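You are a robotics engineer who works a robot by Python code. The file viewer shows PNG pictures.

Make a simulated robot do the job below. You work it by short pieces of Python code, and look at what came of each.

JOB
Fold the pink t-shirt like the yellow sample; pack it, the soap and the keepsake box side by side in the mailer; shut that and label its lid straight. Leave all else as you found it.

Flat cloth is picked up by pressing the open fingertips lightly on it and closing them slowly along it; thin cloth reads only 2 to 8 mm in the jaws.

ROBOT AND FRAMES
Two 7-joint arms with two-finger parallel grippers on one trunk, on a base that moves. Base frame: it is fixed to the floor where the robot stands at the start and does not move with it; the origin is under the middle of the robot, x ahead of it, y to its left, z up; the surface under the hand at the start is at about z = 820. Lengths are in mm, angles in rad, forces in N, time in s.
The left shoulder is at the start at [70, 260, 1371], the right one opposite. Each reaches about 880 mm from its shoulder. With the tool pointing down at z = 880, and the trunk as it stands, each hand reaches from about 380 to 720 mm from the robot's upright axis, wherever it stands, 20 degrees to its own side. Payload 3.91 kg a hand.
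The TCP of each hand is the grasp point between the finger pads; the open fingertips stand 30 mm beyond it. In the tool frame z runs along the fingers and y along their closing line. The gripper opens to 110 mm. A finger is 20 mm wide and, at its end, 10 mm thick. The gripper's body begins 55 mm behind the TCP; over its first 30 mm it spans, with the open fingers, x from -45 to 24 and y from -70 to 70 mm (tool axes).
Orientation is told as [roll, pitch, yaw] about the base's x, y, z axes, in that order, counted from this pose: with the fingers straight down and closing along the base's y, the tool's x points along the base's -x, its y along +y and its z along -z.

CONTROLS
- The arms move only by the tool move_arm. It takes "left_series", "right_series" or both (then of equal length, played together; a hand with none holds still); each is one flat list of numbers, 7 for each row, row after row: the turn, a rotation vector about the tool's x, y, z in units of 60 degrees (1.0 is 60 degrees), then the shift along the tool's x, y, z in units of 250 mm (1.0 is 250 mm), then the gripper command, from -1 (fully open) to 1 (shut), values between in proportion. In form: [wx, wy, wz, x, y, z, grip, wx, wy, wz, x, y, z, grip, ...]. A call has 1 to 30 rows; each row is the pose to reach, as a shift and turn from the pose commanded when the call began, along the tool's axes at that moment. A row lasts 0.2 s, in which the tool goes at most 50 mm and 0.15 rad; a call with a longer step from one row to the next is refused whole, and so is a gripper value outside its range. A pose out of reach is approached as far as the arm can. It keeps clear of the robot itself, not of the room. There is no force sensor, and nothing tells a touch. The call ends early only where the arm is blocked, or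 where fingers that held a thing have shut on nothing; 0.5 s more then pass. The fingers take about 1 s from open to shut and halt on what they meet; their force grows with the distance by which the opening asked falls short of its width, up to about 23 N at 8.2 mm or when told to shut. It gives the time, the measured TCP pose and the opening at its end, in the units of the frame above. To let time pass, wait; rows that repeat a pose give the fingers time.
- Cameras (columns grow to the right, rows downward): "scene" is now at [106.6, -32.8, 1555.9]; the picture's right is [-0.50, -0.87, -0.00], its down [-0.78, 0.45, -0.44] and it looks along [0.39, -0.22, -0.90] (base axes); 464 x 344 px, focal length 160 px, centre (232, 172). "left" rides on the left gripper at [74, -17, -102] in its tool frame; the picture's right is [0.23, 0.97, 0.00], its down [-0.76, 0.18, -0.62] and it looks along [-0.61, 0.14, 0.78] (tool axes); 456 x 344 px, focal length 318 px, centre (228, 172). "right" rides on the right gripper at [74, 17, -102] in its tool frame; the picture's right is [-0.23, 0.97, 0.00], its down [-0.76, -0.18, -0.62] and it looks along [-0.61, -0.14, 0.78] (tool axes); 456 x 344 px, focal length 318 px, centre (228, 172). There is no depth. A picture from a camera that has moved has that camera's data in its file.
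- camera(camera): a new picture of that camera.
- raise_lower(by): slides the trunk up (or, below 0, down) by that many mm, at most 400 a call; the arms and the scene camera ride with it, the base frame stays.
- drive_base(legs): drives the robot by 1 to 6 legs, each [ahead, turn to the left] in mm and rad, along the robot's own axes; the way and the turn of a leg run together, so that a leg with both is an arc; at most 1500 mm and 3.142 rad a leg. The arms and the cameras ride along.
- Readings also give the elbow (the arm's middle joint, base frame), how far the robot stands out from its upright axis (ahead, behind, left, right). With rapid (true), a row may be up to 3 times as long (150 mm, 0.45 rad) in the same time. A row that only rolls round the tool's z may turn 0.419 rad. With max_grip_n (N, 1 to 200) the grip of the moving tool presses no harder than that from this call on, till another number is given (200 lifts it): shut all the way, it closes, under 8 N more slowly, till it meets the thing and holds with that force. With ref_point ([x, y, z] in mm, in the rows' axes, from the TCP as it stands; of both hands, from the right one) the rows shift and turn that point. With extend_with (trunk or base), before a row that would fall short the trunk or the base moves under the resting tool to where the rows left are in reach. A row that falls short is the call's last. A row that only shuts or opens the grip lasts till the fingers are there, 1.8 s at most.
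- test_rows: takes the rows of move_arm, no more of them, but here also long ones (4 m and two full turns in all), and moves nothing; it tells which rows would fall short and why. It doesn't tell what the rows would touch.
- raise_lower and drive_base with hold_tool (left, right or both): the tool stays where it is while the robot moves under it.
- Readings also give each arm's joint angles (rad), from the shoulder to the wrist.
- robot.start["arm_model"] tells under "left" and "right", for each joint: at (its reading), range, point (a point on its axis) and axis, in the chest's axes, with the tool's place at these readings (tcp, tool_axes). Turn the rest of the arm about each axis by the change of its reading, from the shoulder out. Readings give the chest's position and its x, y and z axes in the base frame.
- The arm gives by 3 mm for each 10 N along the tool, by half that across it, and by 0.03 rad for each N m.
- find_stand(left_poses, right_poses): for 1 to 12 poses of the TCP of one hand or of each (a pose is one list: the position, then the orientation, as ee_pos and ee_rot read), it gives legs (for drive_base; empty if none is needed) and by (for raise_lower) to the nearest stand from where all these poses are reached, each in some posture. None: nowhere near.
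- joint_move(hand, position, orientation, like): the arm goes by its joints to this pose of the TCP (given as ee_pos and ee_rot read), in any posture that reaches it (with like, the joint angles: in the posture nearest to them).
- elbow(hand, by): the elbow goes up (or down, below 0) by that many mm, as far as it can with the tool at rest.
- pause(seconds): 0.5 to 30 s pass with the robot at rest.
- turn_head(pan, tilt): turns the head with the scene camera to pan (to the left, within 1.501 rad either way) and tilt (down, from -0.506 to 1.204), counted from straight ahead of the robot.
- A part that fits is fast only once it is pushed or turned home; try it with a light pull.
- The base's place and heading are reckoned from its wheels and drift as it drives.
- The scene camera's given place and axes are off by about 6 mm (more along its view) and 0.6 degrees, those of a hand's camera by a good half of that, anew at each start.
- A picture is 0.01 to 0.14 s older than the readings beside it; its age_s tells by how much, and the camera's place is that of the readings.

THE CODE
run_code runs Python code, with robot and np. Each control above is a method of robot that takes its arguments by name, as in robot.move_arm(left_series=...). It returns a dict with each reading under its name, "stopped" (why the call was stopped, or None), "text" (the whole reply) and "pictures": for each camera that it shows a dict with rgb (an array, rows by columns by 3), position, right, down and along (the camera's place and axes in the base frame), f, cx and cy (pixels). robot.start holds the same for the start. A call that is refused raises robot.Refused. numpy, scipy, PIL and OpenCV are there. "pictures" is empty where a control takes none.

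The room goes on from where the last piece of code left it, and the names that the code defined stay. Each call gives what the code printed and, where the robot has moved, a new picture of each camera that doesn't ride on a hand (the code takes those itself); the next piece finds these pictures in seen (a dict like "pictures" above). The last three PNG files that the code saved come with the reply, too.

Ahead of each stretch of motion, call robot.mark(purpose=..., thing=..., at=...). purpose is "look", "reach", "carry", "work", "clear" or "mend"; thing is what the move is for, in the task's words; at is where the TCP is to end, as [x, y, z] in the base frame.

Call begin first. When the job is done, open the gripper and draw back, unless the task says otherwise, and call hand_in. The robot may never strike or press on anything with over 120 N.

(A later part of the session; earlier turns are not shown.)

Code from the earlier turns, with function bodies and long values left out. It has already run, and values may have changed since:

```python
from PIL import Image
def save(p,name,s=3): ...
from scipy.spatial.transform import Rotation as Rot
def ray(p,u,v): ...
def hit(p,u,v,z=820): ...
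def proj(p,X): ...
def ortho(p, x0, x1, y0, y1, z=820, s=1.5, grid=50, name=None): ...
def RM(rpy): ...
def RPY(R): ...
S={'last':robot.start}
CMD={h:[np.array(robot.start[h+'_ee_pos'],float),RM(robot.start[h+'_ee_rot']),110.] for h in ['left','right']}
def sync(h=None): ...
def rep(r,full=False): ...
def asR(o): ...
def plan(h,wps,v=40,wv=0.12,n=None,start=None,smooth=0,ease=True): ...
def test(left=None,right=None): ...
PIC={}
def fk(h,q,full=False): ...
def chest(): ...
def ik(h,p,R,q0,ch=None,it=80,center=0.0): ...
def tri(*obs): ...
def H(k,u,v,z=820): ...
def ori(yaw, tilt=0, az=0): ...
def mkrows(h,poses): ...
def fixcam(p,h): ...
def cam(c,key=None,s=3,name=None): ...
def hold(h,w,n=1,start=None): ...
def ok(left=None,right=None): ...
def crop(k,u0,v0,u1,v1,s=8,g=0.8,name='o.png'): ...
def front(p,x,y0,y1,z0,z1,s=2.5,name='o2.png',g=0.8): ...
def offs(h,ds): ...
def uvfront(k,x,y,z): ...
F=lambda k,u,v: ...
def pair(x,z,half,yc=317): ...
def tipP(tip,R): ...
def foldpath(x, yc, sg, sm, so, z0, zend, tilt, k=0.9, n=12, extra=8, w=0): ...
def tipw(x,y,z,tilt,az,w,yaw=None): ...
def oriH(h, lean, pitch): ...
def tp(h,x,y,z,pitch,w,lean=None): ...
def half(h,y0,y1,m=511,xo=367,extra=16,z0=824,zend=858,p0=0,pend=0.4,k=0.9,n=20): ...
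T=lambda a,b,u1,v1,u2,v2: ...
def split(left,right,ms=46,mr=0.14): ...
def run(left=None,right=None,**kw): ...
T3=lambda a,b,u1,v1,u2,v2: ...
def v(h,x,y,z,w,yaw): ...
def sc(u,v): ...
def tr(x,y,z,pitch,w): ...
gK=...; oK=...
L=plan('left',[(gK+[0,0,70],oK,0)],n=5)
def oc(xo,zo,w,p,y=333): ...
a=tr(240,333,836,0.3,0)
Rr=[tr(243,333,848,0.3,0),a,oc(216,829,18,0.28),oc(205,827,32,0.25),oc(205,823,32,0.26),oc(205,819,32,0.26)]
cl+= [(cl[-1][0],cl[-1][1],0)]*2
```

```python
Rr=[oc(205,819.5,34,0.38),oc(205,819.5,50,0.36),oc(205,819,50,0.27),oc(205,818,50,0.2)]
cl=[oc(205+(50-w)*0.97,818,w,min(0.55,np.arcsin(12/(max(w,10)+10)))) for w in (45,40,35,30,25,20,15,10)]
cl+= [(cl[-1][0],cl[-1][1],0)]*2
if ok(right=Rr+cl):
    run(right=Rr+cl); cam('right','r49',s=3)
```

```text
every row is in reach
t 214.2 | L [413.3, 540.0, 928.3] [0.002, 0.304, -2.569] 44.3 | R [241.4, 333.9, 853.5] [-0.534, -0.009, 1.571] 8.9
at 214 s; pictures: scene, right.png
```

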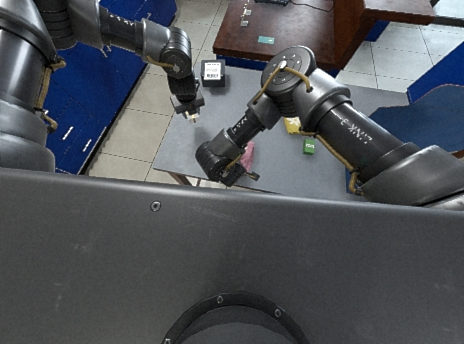

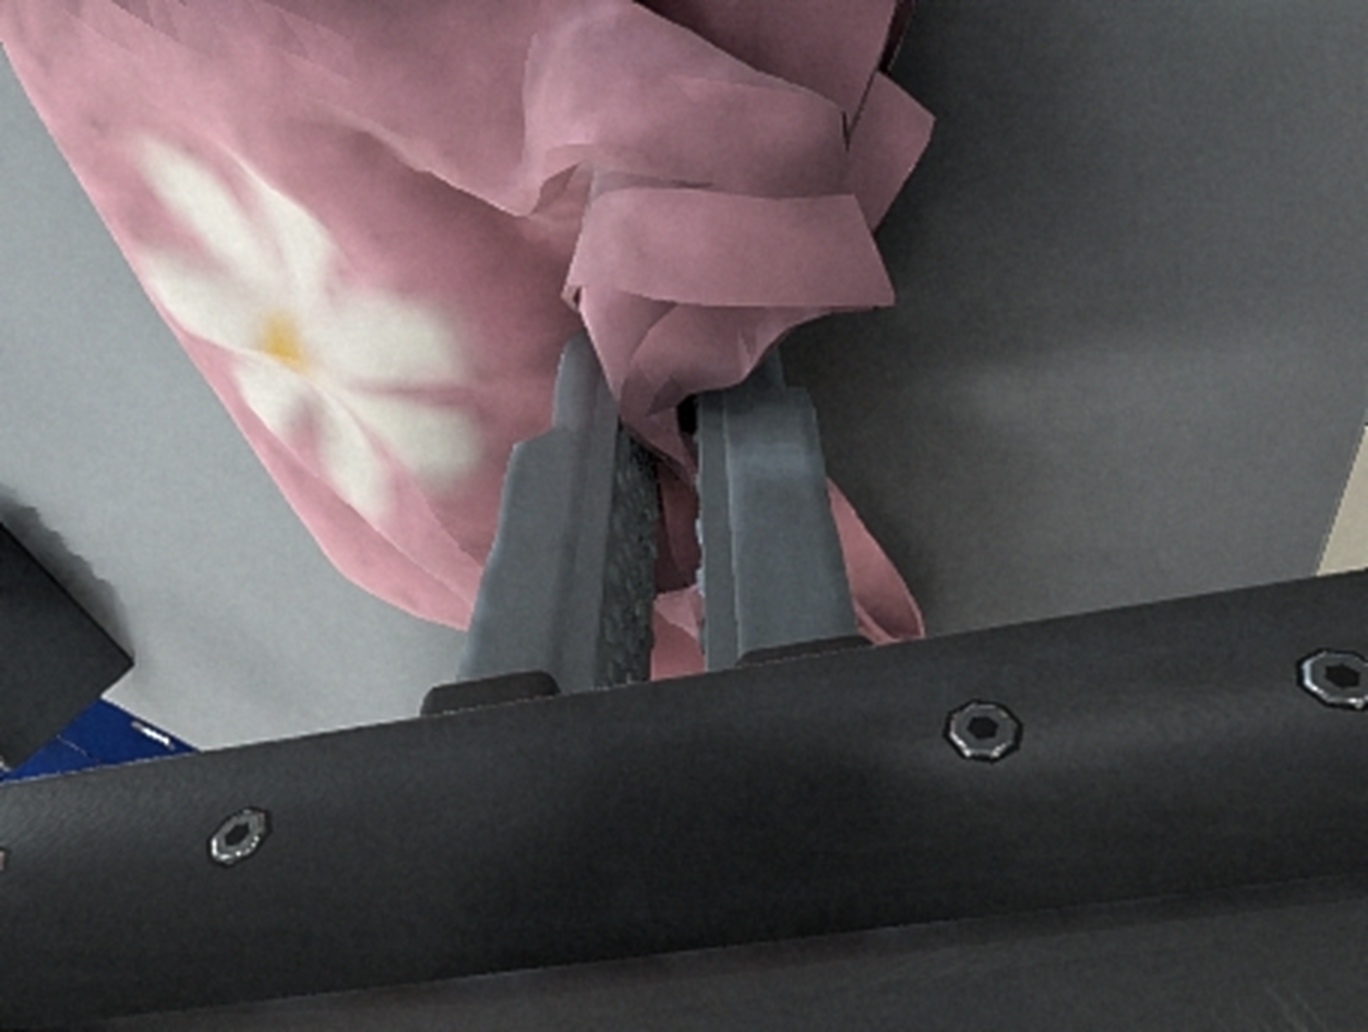

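```python
Rr=plan('right',[tr(268,333,875,0.4,0)],n=5)
robot.mark(purpose='carry',thing='pink t-shirt',at=list(Rr[-1][0]))
run(right=Rr); cam('right','r50',s=3); cam('scene','s50',s=0); crop('s50',570,330,870,570,s=10,name='o.png')
```

```text
t 216.0 | L [413.9, 540.1, 928.1] [0.002, 0.304, -2.569] 44.3 | R [258.8, 333.4, 902.0] [-0.386, -0.002, 1.578] 8.3
at 216 s; pictures: scene, right.png, o.png
```

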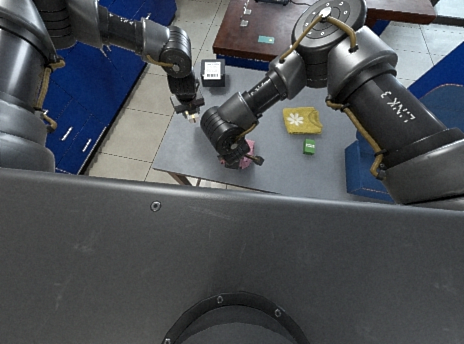

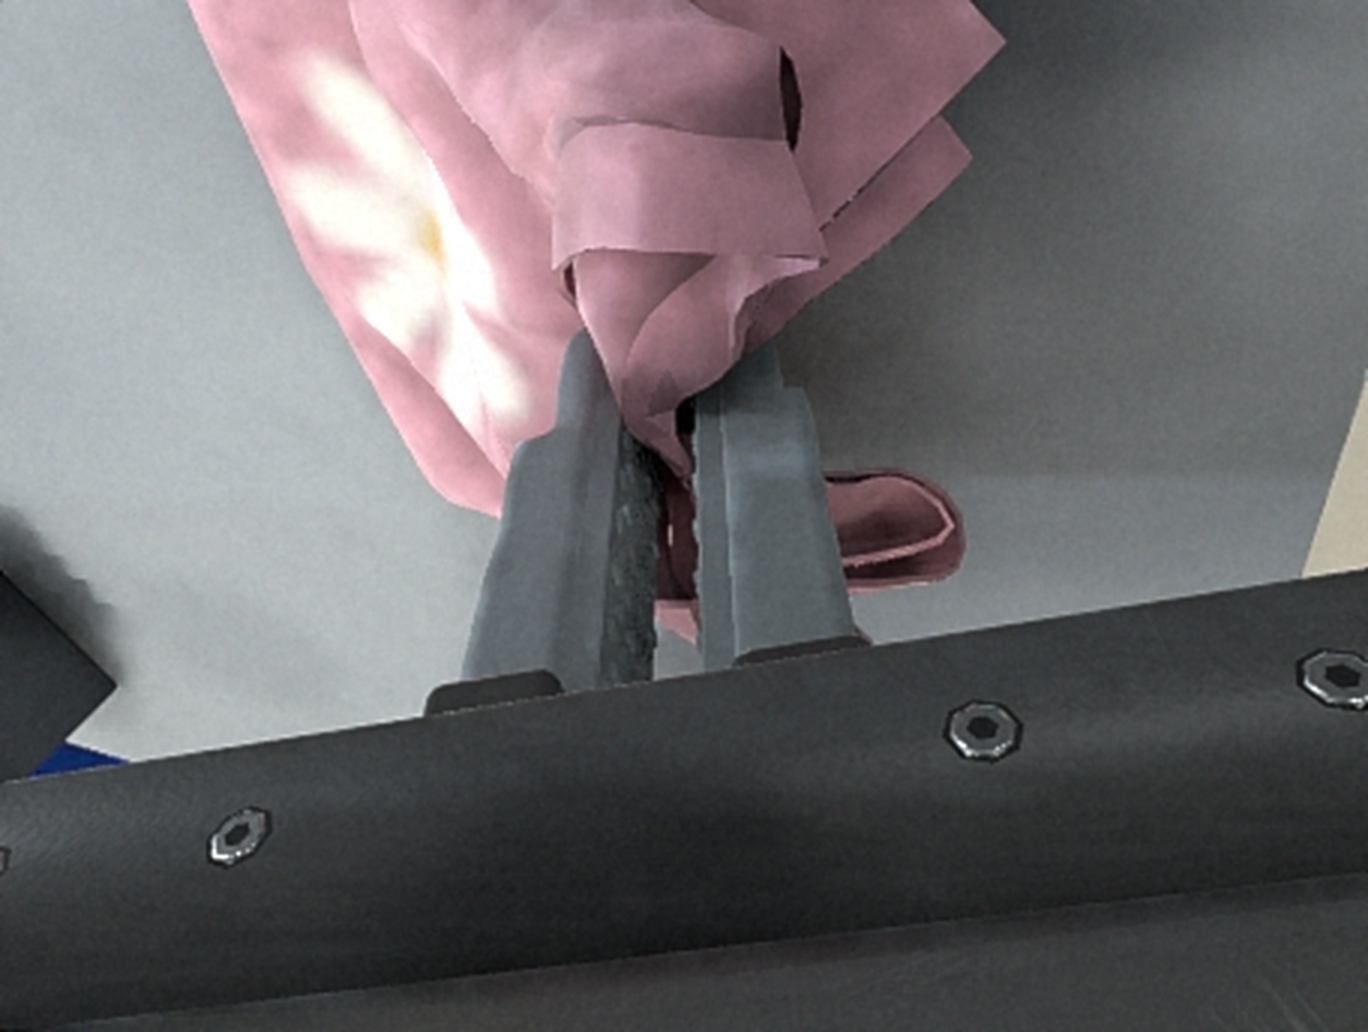

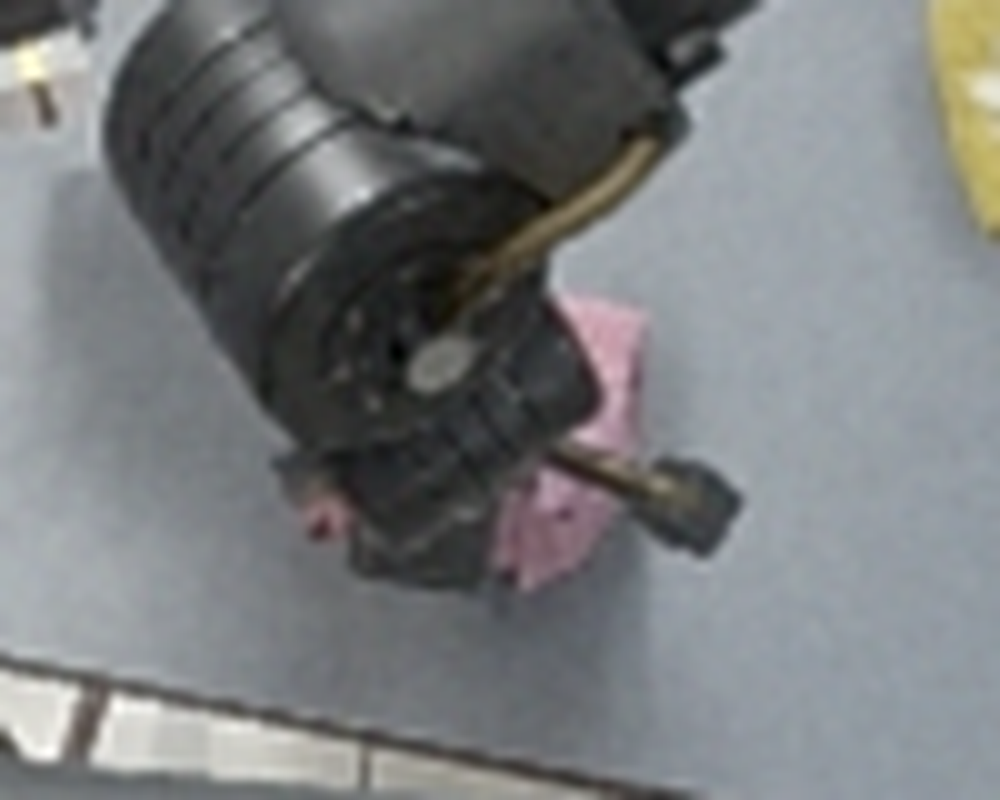

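```python
Rr=plan('right',[tr(305,333,935,0.4,0),tr(312,325,990,0.35,0),tr(300,270,1060,0.3,0)],v=28,smooth=0.8)
oK2=ori(np.pi+0.06,0.3,0.06)
L=plan('left',[([330,530,1030],ori(np.pi+0.3,0.3,0.3),0),([262,500,1060],oK2,0)],n=len(Rr),smooth=0.8)
if ok(left=L,right=Rr):
    robot.mark(purpose='carry',thing='pink t-shirt',at=list(Rr[-1][0]))
    run(left=L,right=Rr); cam('right','r51',s=3); cam('scene','s51',s=0); crop('s51',570,270,930,570,s=8,name='o.png'); print(S['last']['text'])
```

```text
every row is in reach
t 218.8 | L [262.6, 501.6, 1059.0] [0.0, 0.297, -3.081] 44.3 | R [296.9, 269.2, 1087.4] [-0.285, -0.002, 1.572] 8.3
time: 218.8
left_ee_pos: [262.6, 501.6, 1059.0]
left_ee_rot: [0.0, 0.297, -3.081]
left_gripper_width: 44.3
left_joint angles: [2.047, 0.394, -2.037, 2.508, -1.196, -0.211, 0.464]
left_elbow: [242.0, 692.0, 1428.0]
right_ee_pos: [296.9, 269.2, 1087.4]
right_ee_rot: [-0.285, -0.002, 1.572]
right_gripper_width: 8.3
right_joint angles: [2.079, 0.031, -1.894, 2.185, -1.199, 0.012, 2.176]
right_elbow: [290.0, 71.0, 1451.0]
left joints allow a turn about the tool's z of: [3.491, -2.618]
right joints allow a turn about the tool's z of: [0.698, -5.061]
trunk travel left (down, up): [-786.0, 154.0]
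robot x, y, heading: [-131.6, 290.8, 0.061]
stands out: [490.0, 280.0, 460.0, 330.0]
chest position: [-129.8, 288.8, 1275.7]
chest axes: [[0.9981, 0.0613, -0.0005], [-0.0613, 0.9981, -0.0002], [0.0005, 0.0002, 1.0]]
head pan, tilt: [0.098, 1.199]
at 220 s; pictures: scene, right.png, o.png
```

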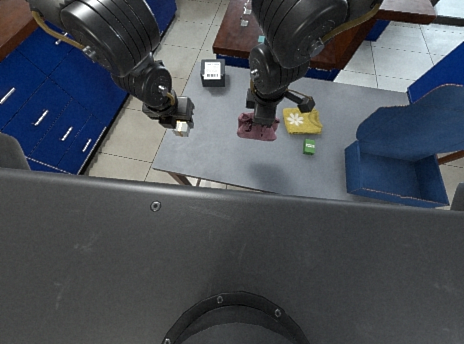

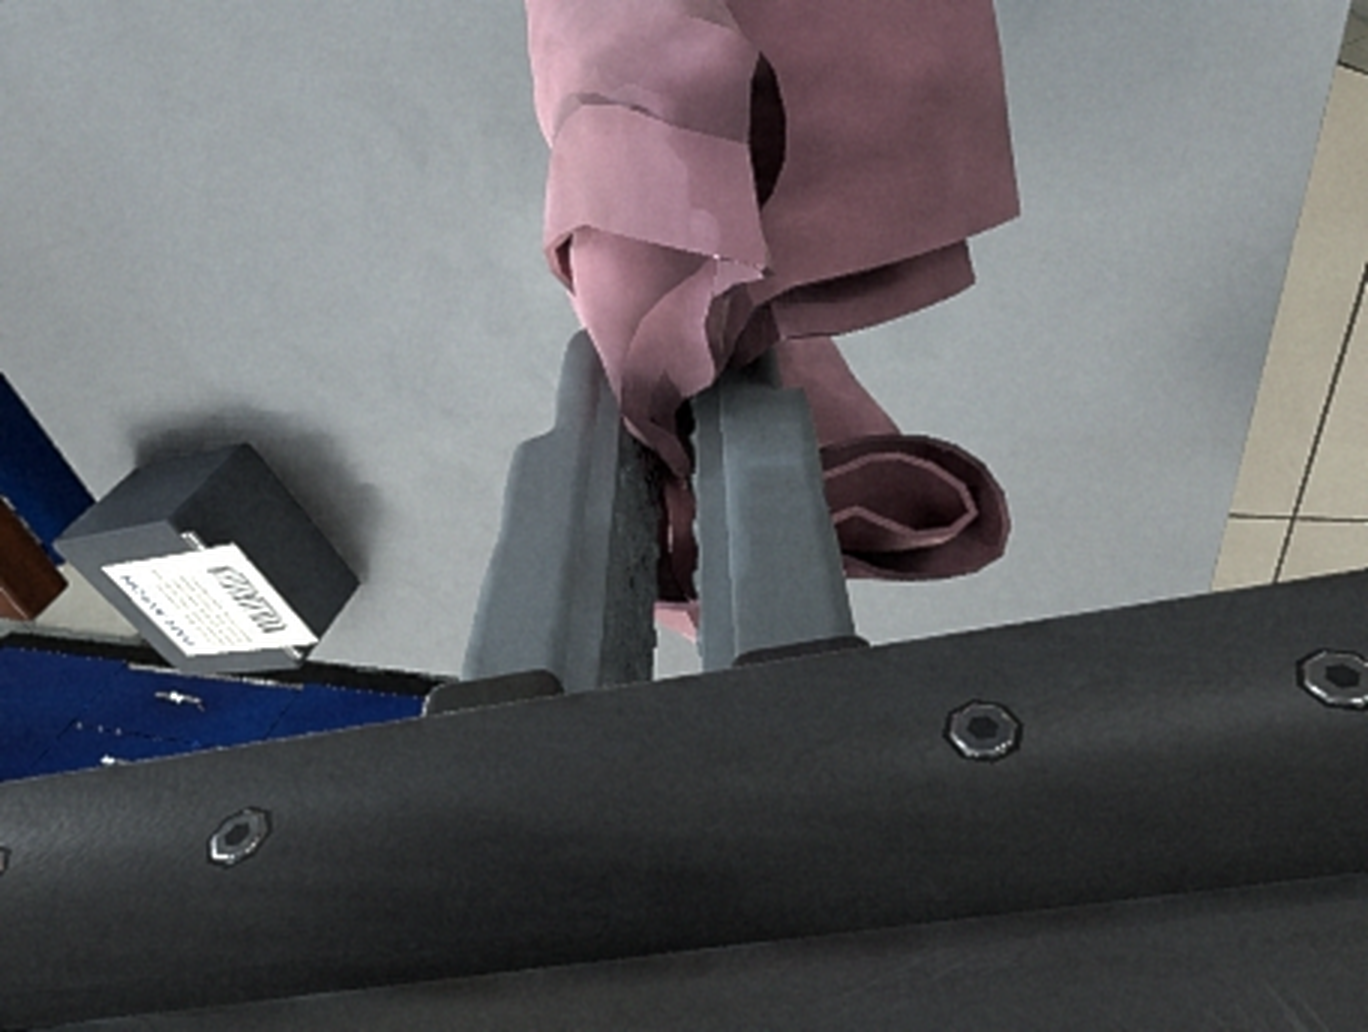

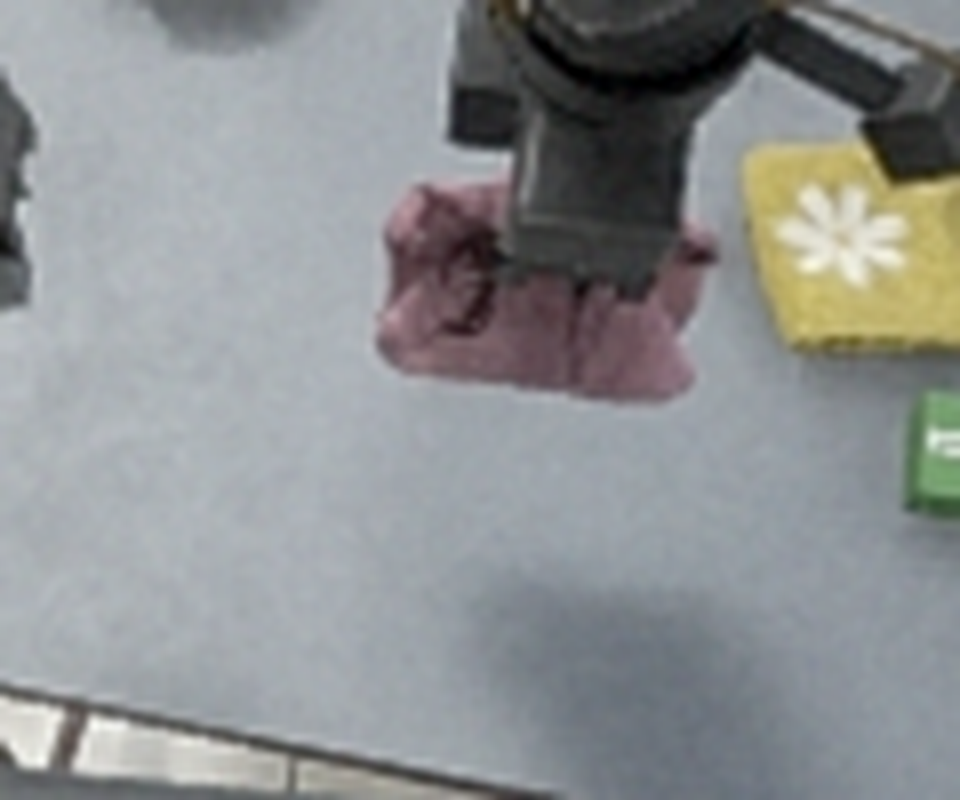

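```python
robot.mark(purpose='carry',thing='pink t-shirt',at=[262,-345,1087])
r=robot.drive_base(legs=[[0,-1.69],[571,0],[0,1.584]]); rep(r,True); sync()
cam('right','r52',s=2); cam('left','l52',s=2); cam('scene','s52',s=3)
```

```text
time: 231.6
left_ee_pos: [195.0, -109.7, 1058.8]
left_ee_rot: [0.0, 0.304, 3.103]
left_gripper_width: 44.3
left_joint angles: [2.049, 0.393, -2.04, 2.513, -1.196, -0.22, 0.471]
left_elbow: [194.0, 81.0, 1429.0]
right_ee_pos: [205.9, -345.0, 1087.6]
right_ee_rot: [-0.284, -0.003, 1.478]
right_gripper_width: 7.6
right_joint angles: [2.077, 0.033, -1.892, 2.185, -1.199, 0.014, 2.168]
right_elbow: [179.0, -542.0, 1451.0]
trunk travel left (down, up): [-785.0, 155.0]
robot x, y, heading: [-214.2, -279.3, -0.04]
stands out: [490.0, 280.0, 460.0, 330.0]
chest position: [-216.8, -282.6, 1275.4]
chest axes: [[0.9992, -0.0395, -0.0003], [0.0395, 0.9992, 0.0003], [0.0003, -0.0003, 1.0]]
head pan, tilt: [0.098, 1.199]
at 233 s; pictures: scene, right.png, left.png, scene.png
```

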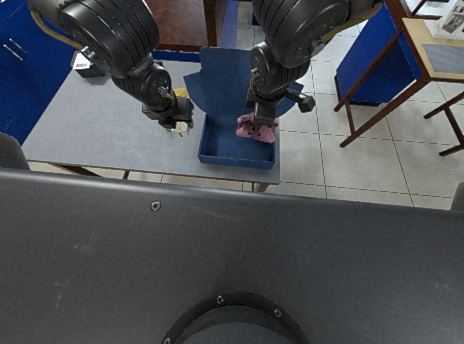

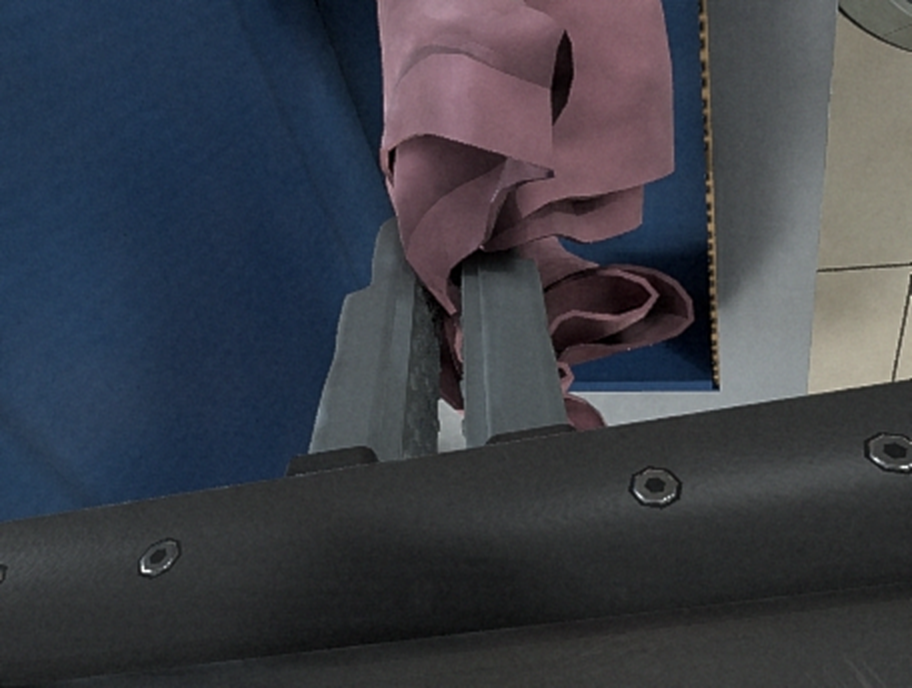

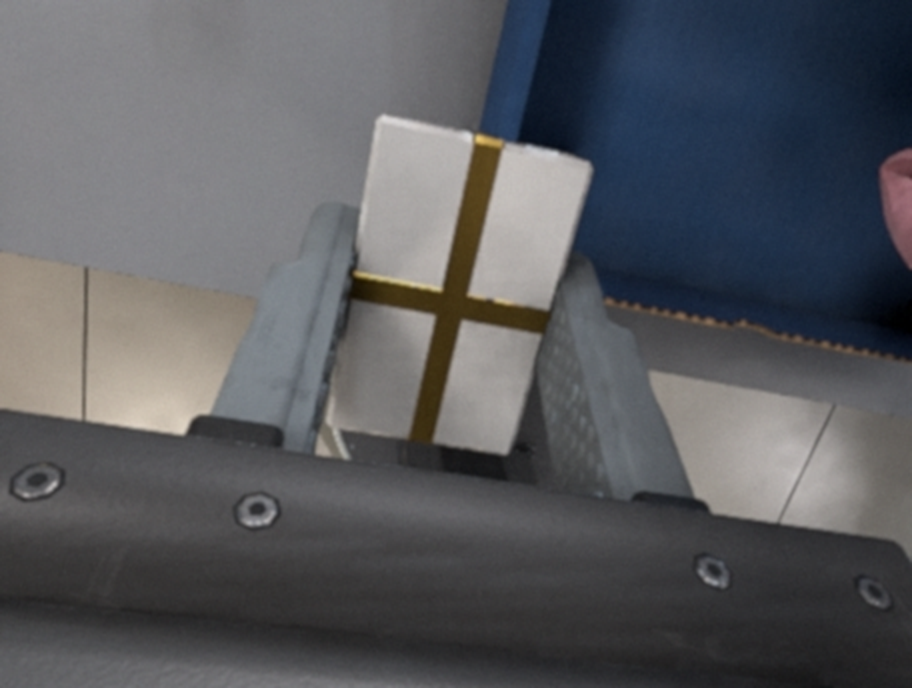

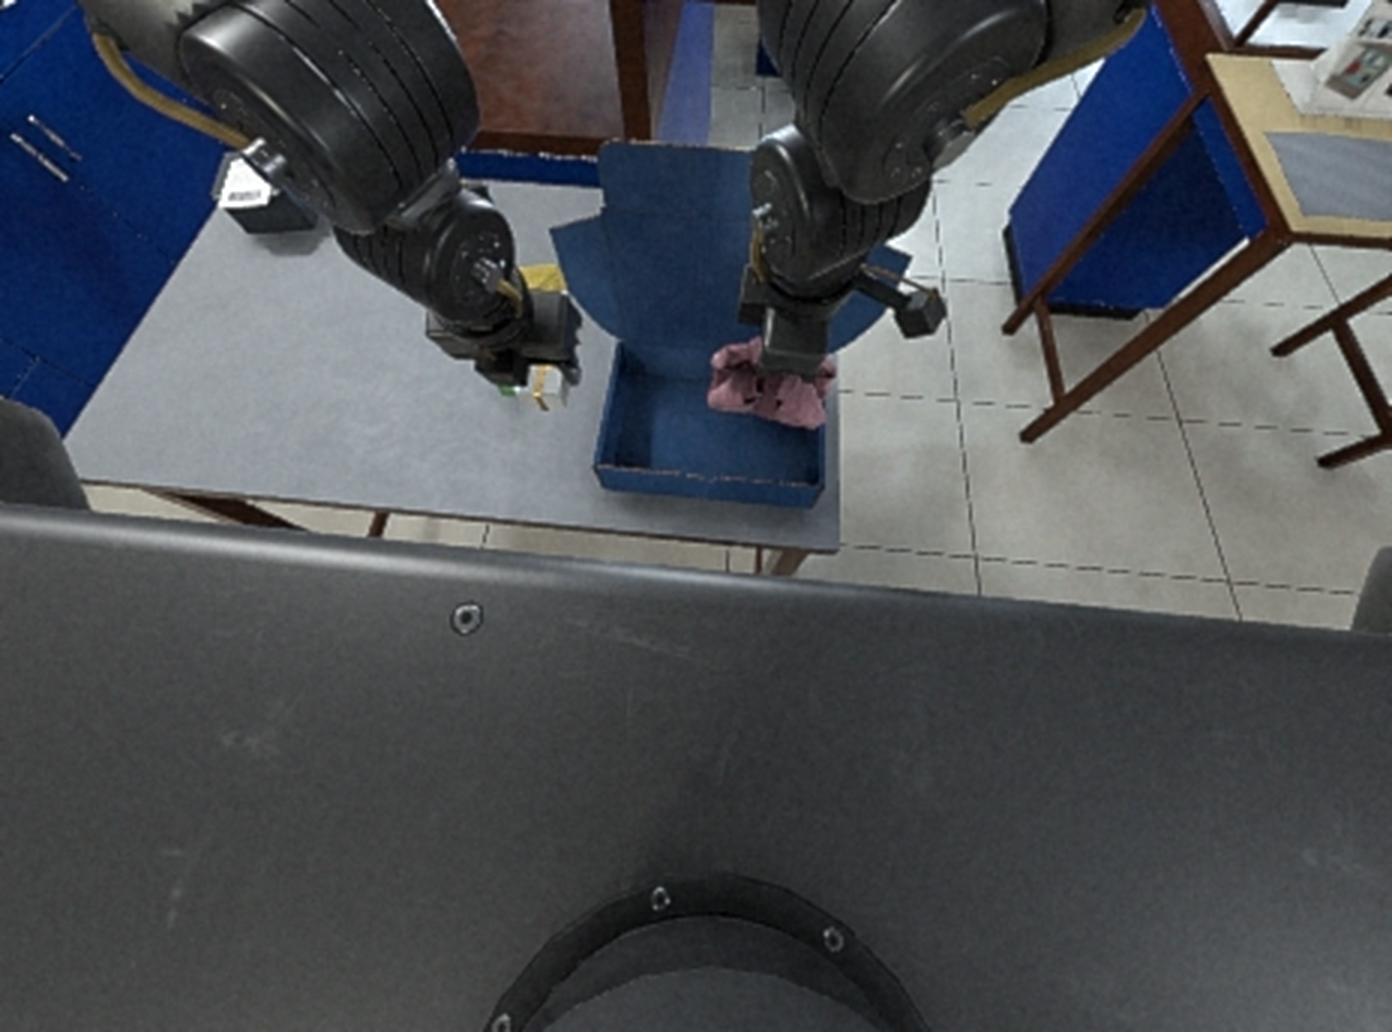

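```python
def r3(k,u,v,s=3): return ray(PIC[k],u/s-(s-1)/(2*s),v/s-(s-1)/(2*s))
def plane(k,a,b,s=3):
    n=np.cross(r3(k,*a,s),r3(k,*b,s)); n/=np.linalg.norm(n); return n,PIC[k]['position']
def onplane(k,uv,pl,s=3):
    d=r3(k,*uv,s); o=PIC[k]['position']; return (o+d*((pl[1]-o)@pl[0])/(d@pl[0])).round(1)
pl=plane('l52',(610,302),(910,358),2)
for uv in [(703,5),(708,140),(716,385)]: print('front rim',onplane('r52',uv,pl,2))
pr=plane('r52',(703,5),(716,385),2)
print('notch',onplane('l52',(748,324),pr,2),onplane('l52',(790,336),pr,2))
z=890
print('left wall outer/inner top',[H('l52',u*1.5,v*1.5,z) for u,v in [(508,0),(484,130),(550,0),(520,138)]])
print('r52 left wall',[H('r52',u*1.5,v*1.5,z) for u,v in [(718,390),(570,391),(710,381),(570,382)]])
for nm,uv,zz in [('FL top',(594,466),z),('FR top',(824,487),z),('BL top',(617,343),z),('FL bot',(602,489),820),('FR bot',(812,507),820),('table corner',(838,548),820)]: print(nm,H('s52',*uv,zz))
for nm,a,b in [('wingL tip',(550,228),(807,258)),('lid TL',(603,143),(880,203)),('flap crease L',(603,208),(866,246))]: print(nm,tri(('s52',*a),('s2',*b)))
crop('s52',510,110,960,560,s=7,g=0.6,name='o.png')
p=PIC['r52']; Image.fromarray((255*(p['rgb']/255.)**0.55).astype(np.uint8)).resize((1368,1032),Image.LANCZOS).save('o2.png')
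```

```text
front rim [ 159.3 -338.6  884.3]
front rim [ 161.8 -284.1  888.6]
front rim [ 168.8 -146.4  901.6]
notch [ 162.2 -280.4  882. ] [ 161.1 -300.5  888.5]
left wall outer/inner top [array([ 281.8, -126.7,  890. ]), array([ 231.2, -126.9,  890. ]), array([ 285.1, -143.6,  890. ]), array([ 230.7, -143. ,  890. ])]
r52 left wall [array([ 168.7, -131.3,  890. ]), array([ 255.8, -134.7,  890. ]), array([ 172.5, -138.8,  890. ]), array([ 254.2, -142.6,  890. ])]
FL top [ 174.5 -128.1  890. ]
FR top [ 161.5 -430.2  890. ]
BL top [ 378.2 -134.4  890. ]
FL bot [ 173.1 -125.9  820. ]
FR bot [ 162.4 -430.3  820. ]
table corner [ 102.7 -464.5  820. ]
wingL tip (array([ 397.5,  -83.9, 1074.1]), [14.3, 14.3])
lid TL (array([ 419.1, -155.9, 1146.1]), [8.1, 8.1])
flap crease L (array([ 391.7, -151.3, 1103.5]), [13.2, 13.2])
at 233 s; pictures: o.png, o2.png
```

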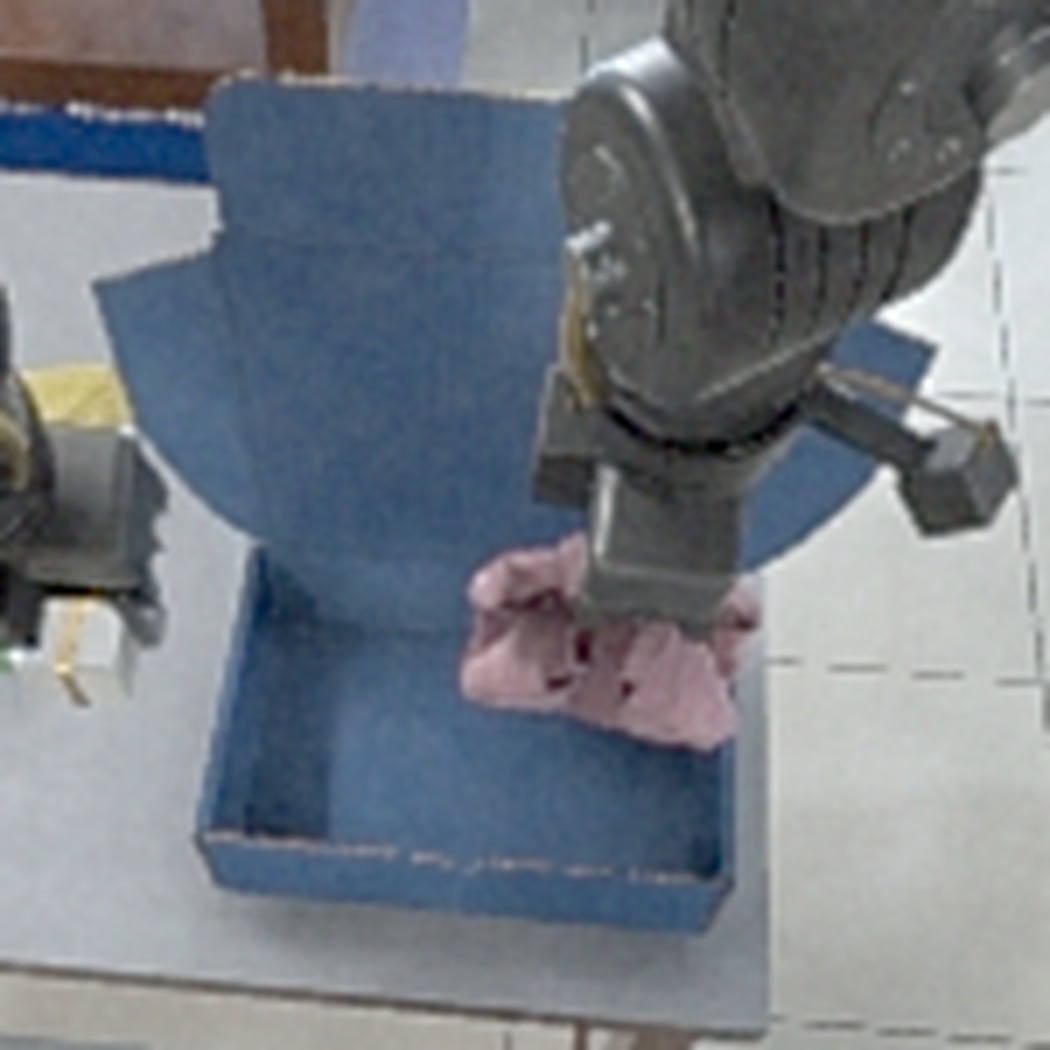

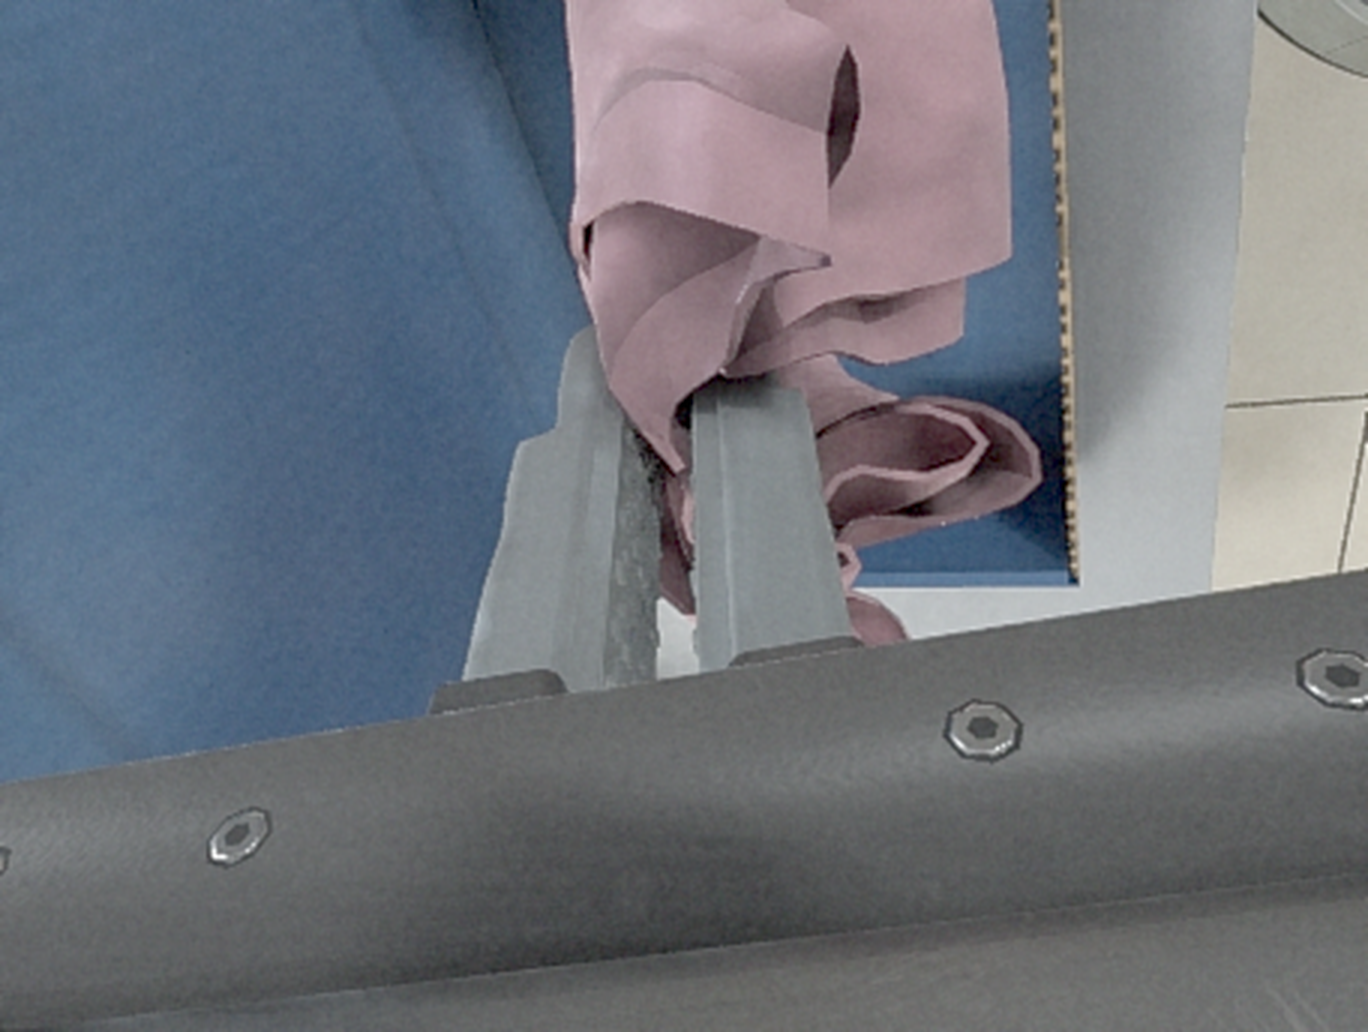

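```python
BO=np.array([162.3,-280.5,0]); BH=-0.042
def Bm(): return Rot.from_rotvec([0,0,BH]).as_matrix()
def Bp(a,b,z): return BO+Bm()@np.array([a,b,z],float)
def Bi(X): return (Bm().T@(np.array(X,float)-BO)).round(1)
def bt(h,a,b,z,pitch,w,lean=0):
    R=Bm()@oriH(h,lean,pitch); return (tipP(Bp(a,b,z),R),R,w)
print('crease',[Bi(H('s52',u,v,955)) for u,v in [(712,402),(765,415),(815,428)]],'tips',Bi(CMD['right'][0]+30*CMD['right'][1][:,2]))
Rr=plan('right',[bt('right',140,-48,1025,0.5,0),bt('right',172,-48,975,0.55,0),bt('right',172,-48,940,0.55,0)],v=25,smooth=0.8)
rest=plan('right',[bt('right',135,-48,885,0.42,0),bt('right',90,-48,832,0.15,0)],start=Rr[-1])
if ok(right=Rr+rest):
    robot.mark(purpose='carry',thing='pink t-shirt',at=list(rest[-1][0]))
    run(right=Rr); cam('right','r53',s=2); cam('left','l53',s=2); cam('scene','s53',s=0); crop('s53',510,110,960,560,s=7,g=0.6,name='o.png')
```

```text
crease [array([ 75.9,   4.5, 955. ]), array([ 63.6, -61.6, 955. ]), array([  51.3, -122.6,  955. ])] tips [  54.7  -63.  1058.8]
every row is in reach
t 238.0 | L [195.0, -109.4, 1058.8] [0.0, 0.304, 3.101] 44.3 | R [316.6, -334.9, 965.0] [-0.55, -0.002, 1.525] 7.5
at 238 s; pictures: scene, right.png, left.png, o.png
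```

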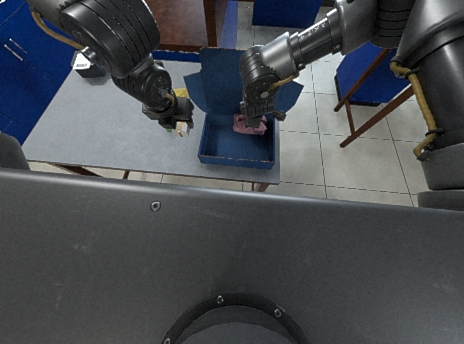

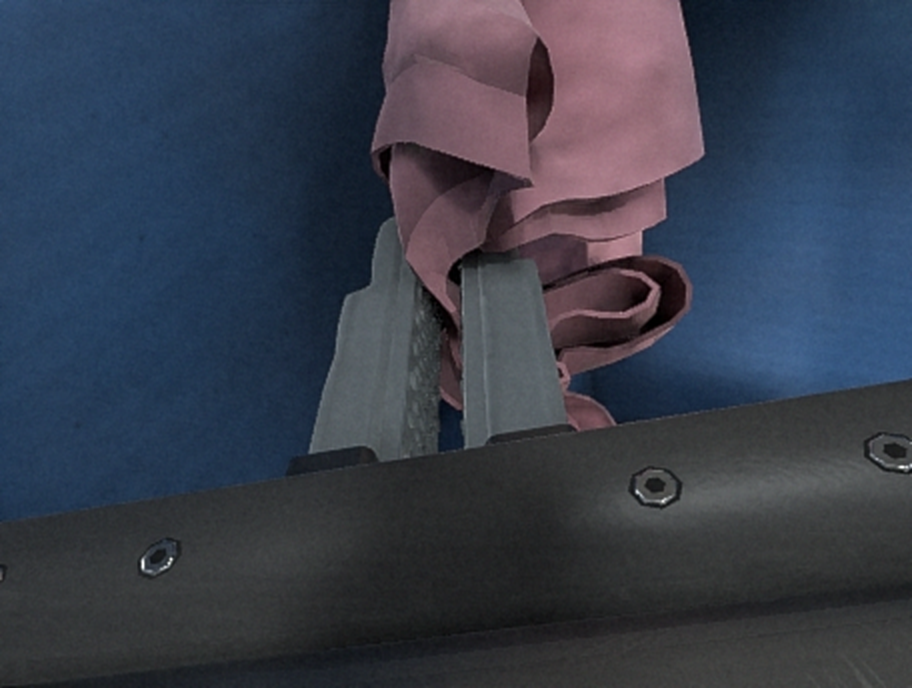

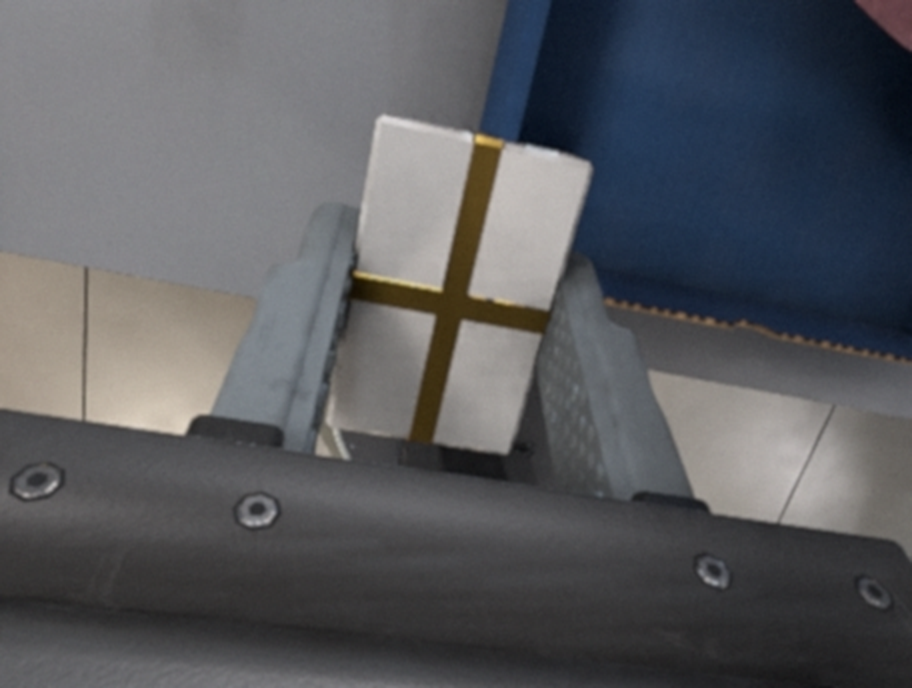

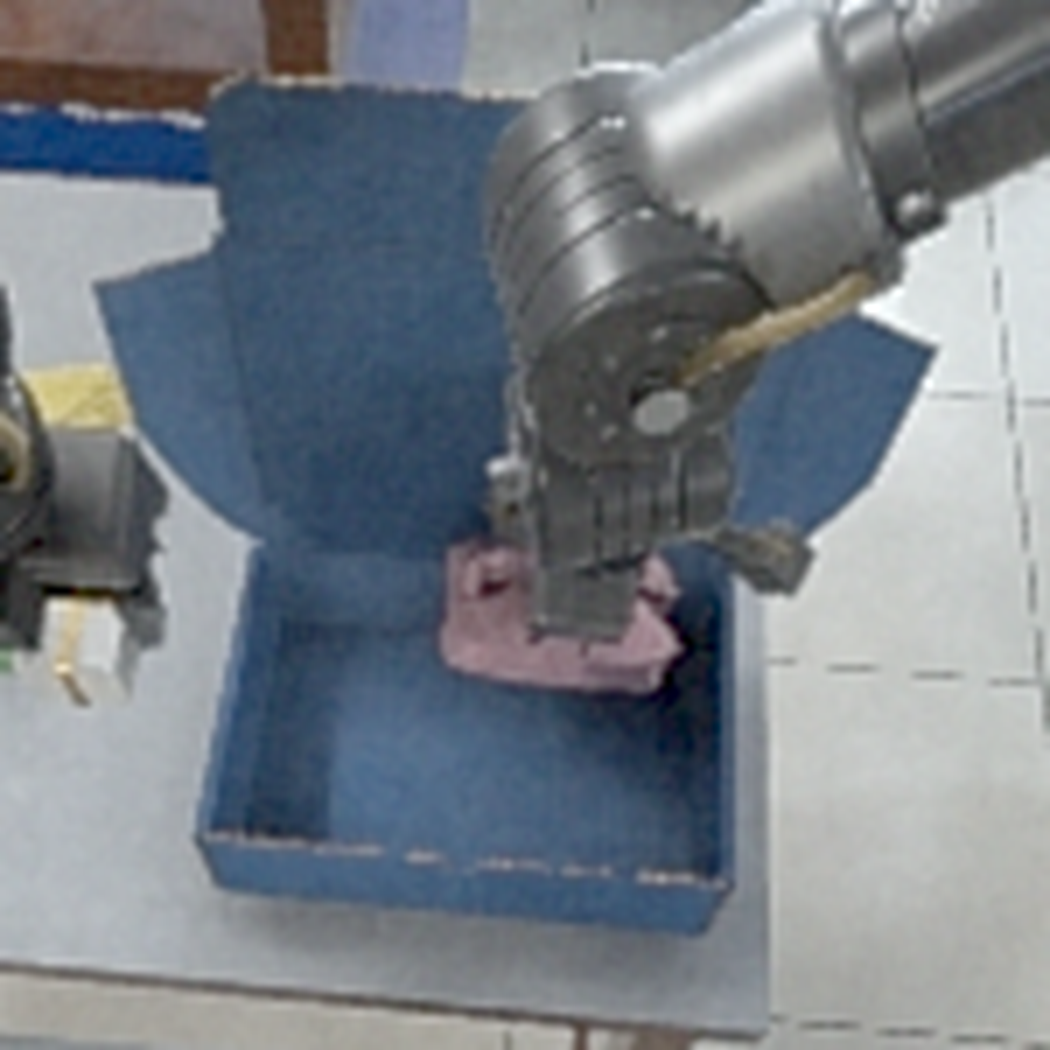

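```python
print([Bi(H('s53',510+u*3/7,110+v*3/7,835)) for u,v in [(447,665),(550,687),(655,690)]],[Bi(H('s53',510+u*3/7,110+v*3/7,824)) for u,v in [(290,625),(440,632),(250,830)]])
Rr=plan('right',[bt('right',189,-50,934,0.68,0),bt('right',185,-50,922,0.66,0),bt('right',155,-50,906,0.55,0),bt('right',120,-50,878,0.42,0),bt('right',98,-50,850,0.3,0),bt('right',90,-50,838,0.25,0)],v=14,wv=0.07,smooth=0.8)
if ok(right=Rr):
    run(right=Rr); cam('right','r54',s=2); cam('left','l54',s=2); cam('scene','s54',s=0); crop('s54',510,110,960,560,s=7,g=0.6,name='o.png')
```

```text
[array([170.8,  25.7, 835. ]), array([160.5, -43.2, 835. ]), array([ 165. , -111.8,  835. ])] [array([200.3, 136.3, 824. ]), array([204.8,  33.6, 824. ]), array([ 42.3, 138.4, 824. ])]
every row is in reach
t 241.4 | L [195.0, -109.7, 1058.8] [0.0, 0.304, 3.101] 44.3 | R [243.0, -334.3, 867.3] [-0.25, -0.003, 1.529] 7.5
at 241 s; pictures: scene, right.png, left.png, o.png
```

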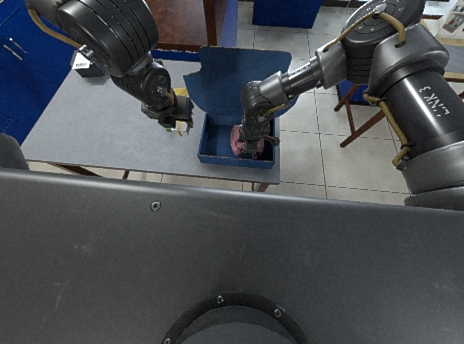

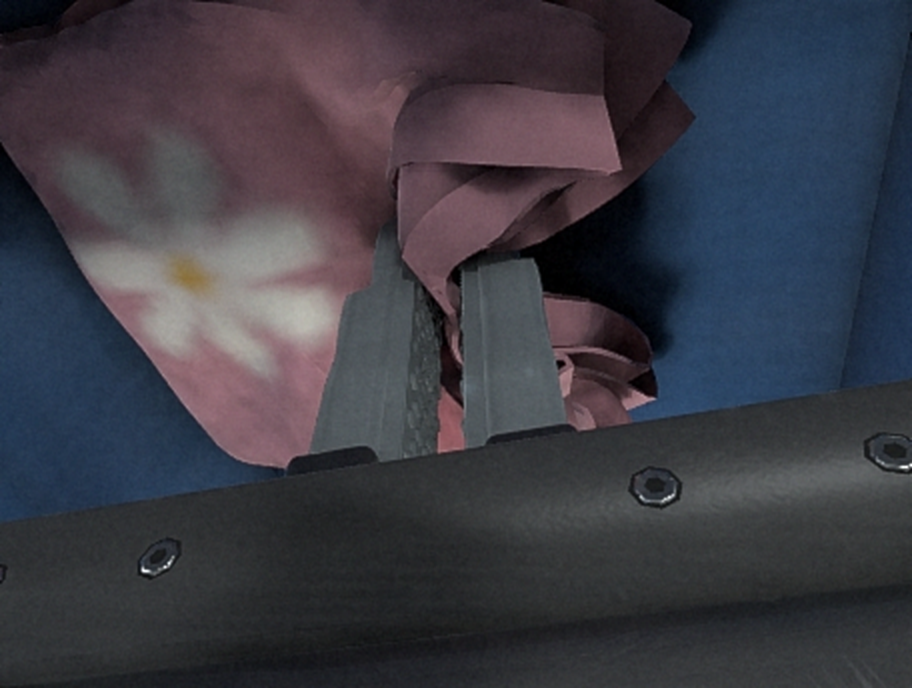

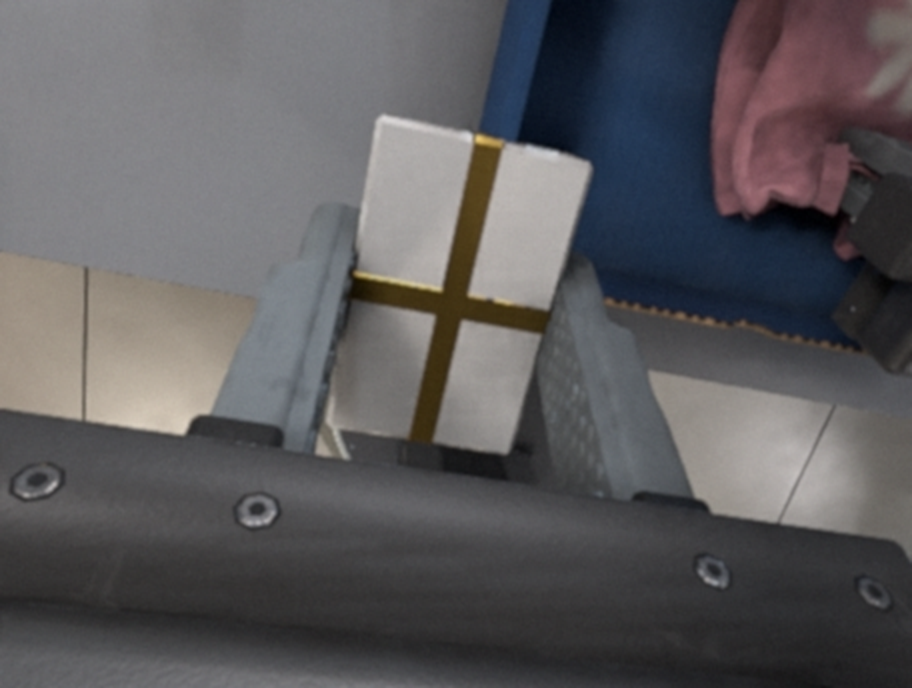

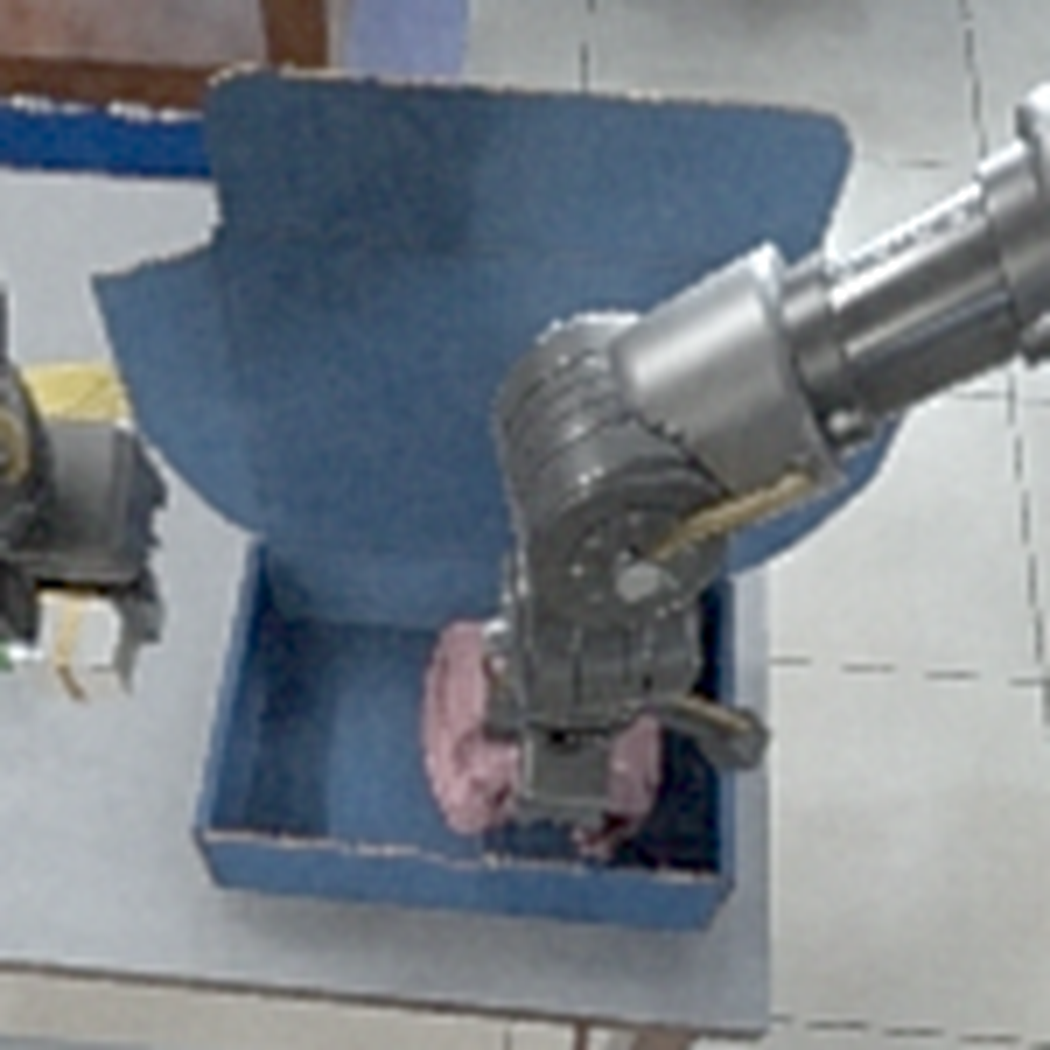

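```python
Rr=plan('right',[bt('right',88,-56,833,0.18,0)],n=2)
Rr+=plan('right',[bt('right',68,-56,832,0.1,50)],n=5,start=Rr[-1],ease=False)
Rr+=plan('right',[bt('right',66,-56,880,0.05,54),bt('right',95,-120,935,0.0,80)],v=25,start=Rr[-1],smooth=0.6)
if ok(right=Rr):
    robot.mark(purpose='clear',thing='pink t-shirt',at=list(Rr[-1][0]))
    run(right=Rr); cam('right','r55',s=3); cam('left','l55',s=2); cam('scene','s55',s=0); crop('s55',510,110,960,560,s=7,g=0.6,name='o.png')
```

```text
every row is in reach
t 244.8 | L [194.9, -109.3, 1058.6] [0.0, 0.304, 3.103] 44.3 | R [251.3, -404.0, 965.5] [-0.002, 0.0, 1.527] 79.7
at 245 s; pictures: scene, right.png, left.png, o.png
```

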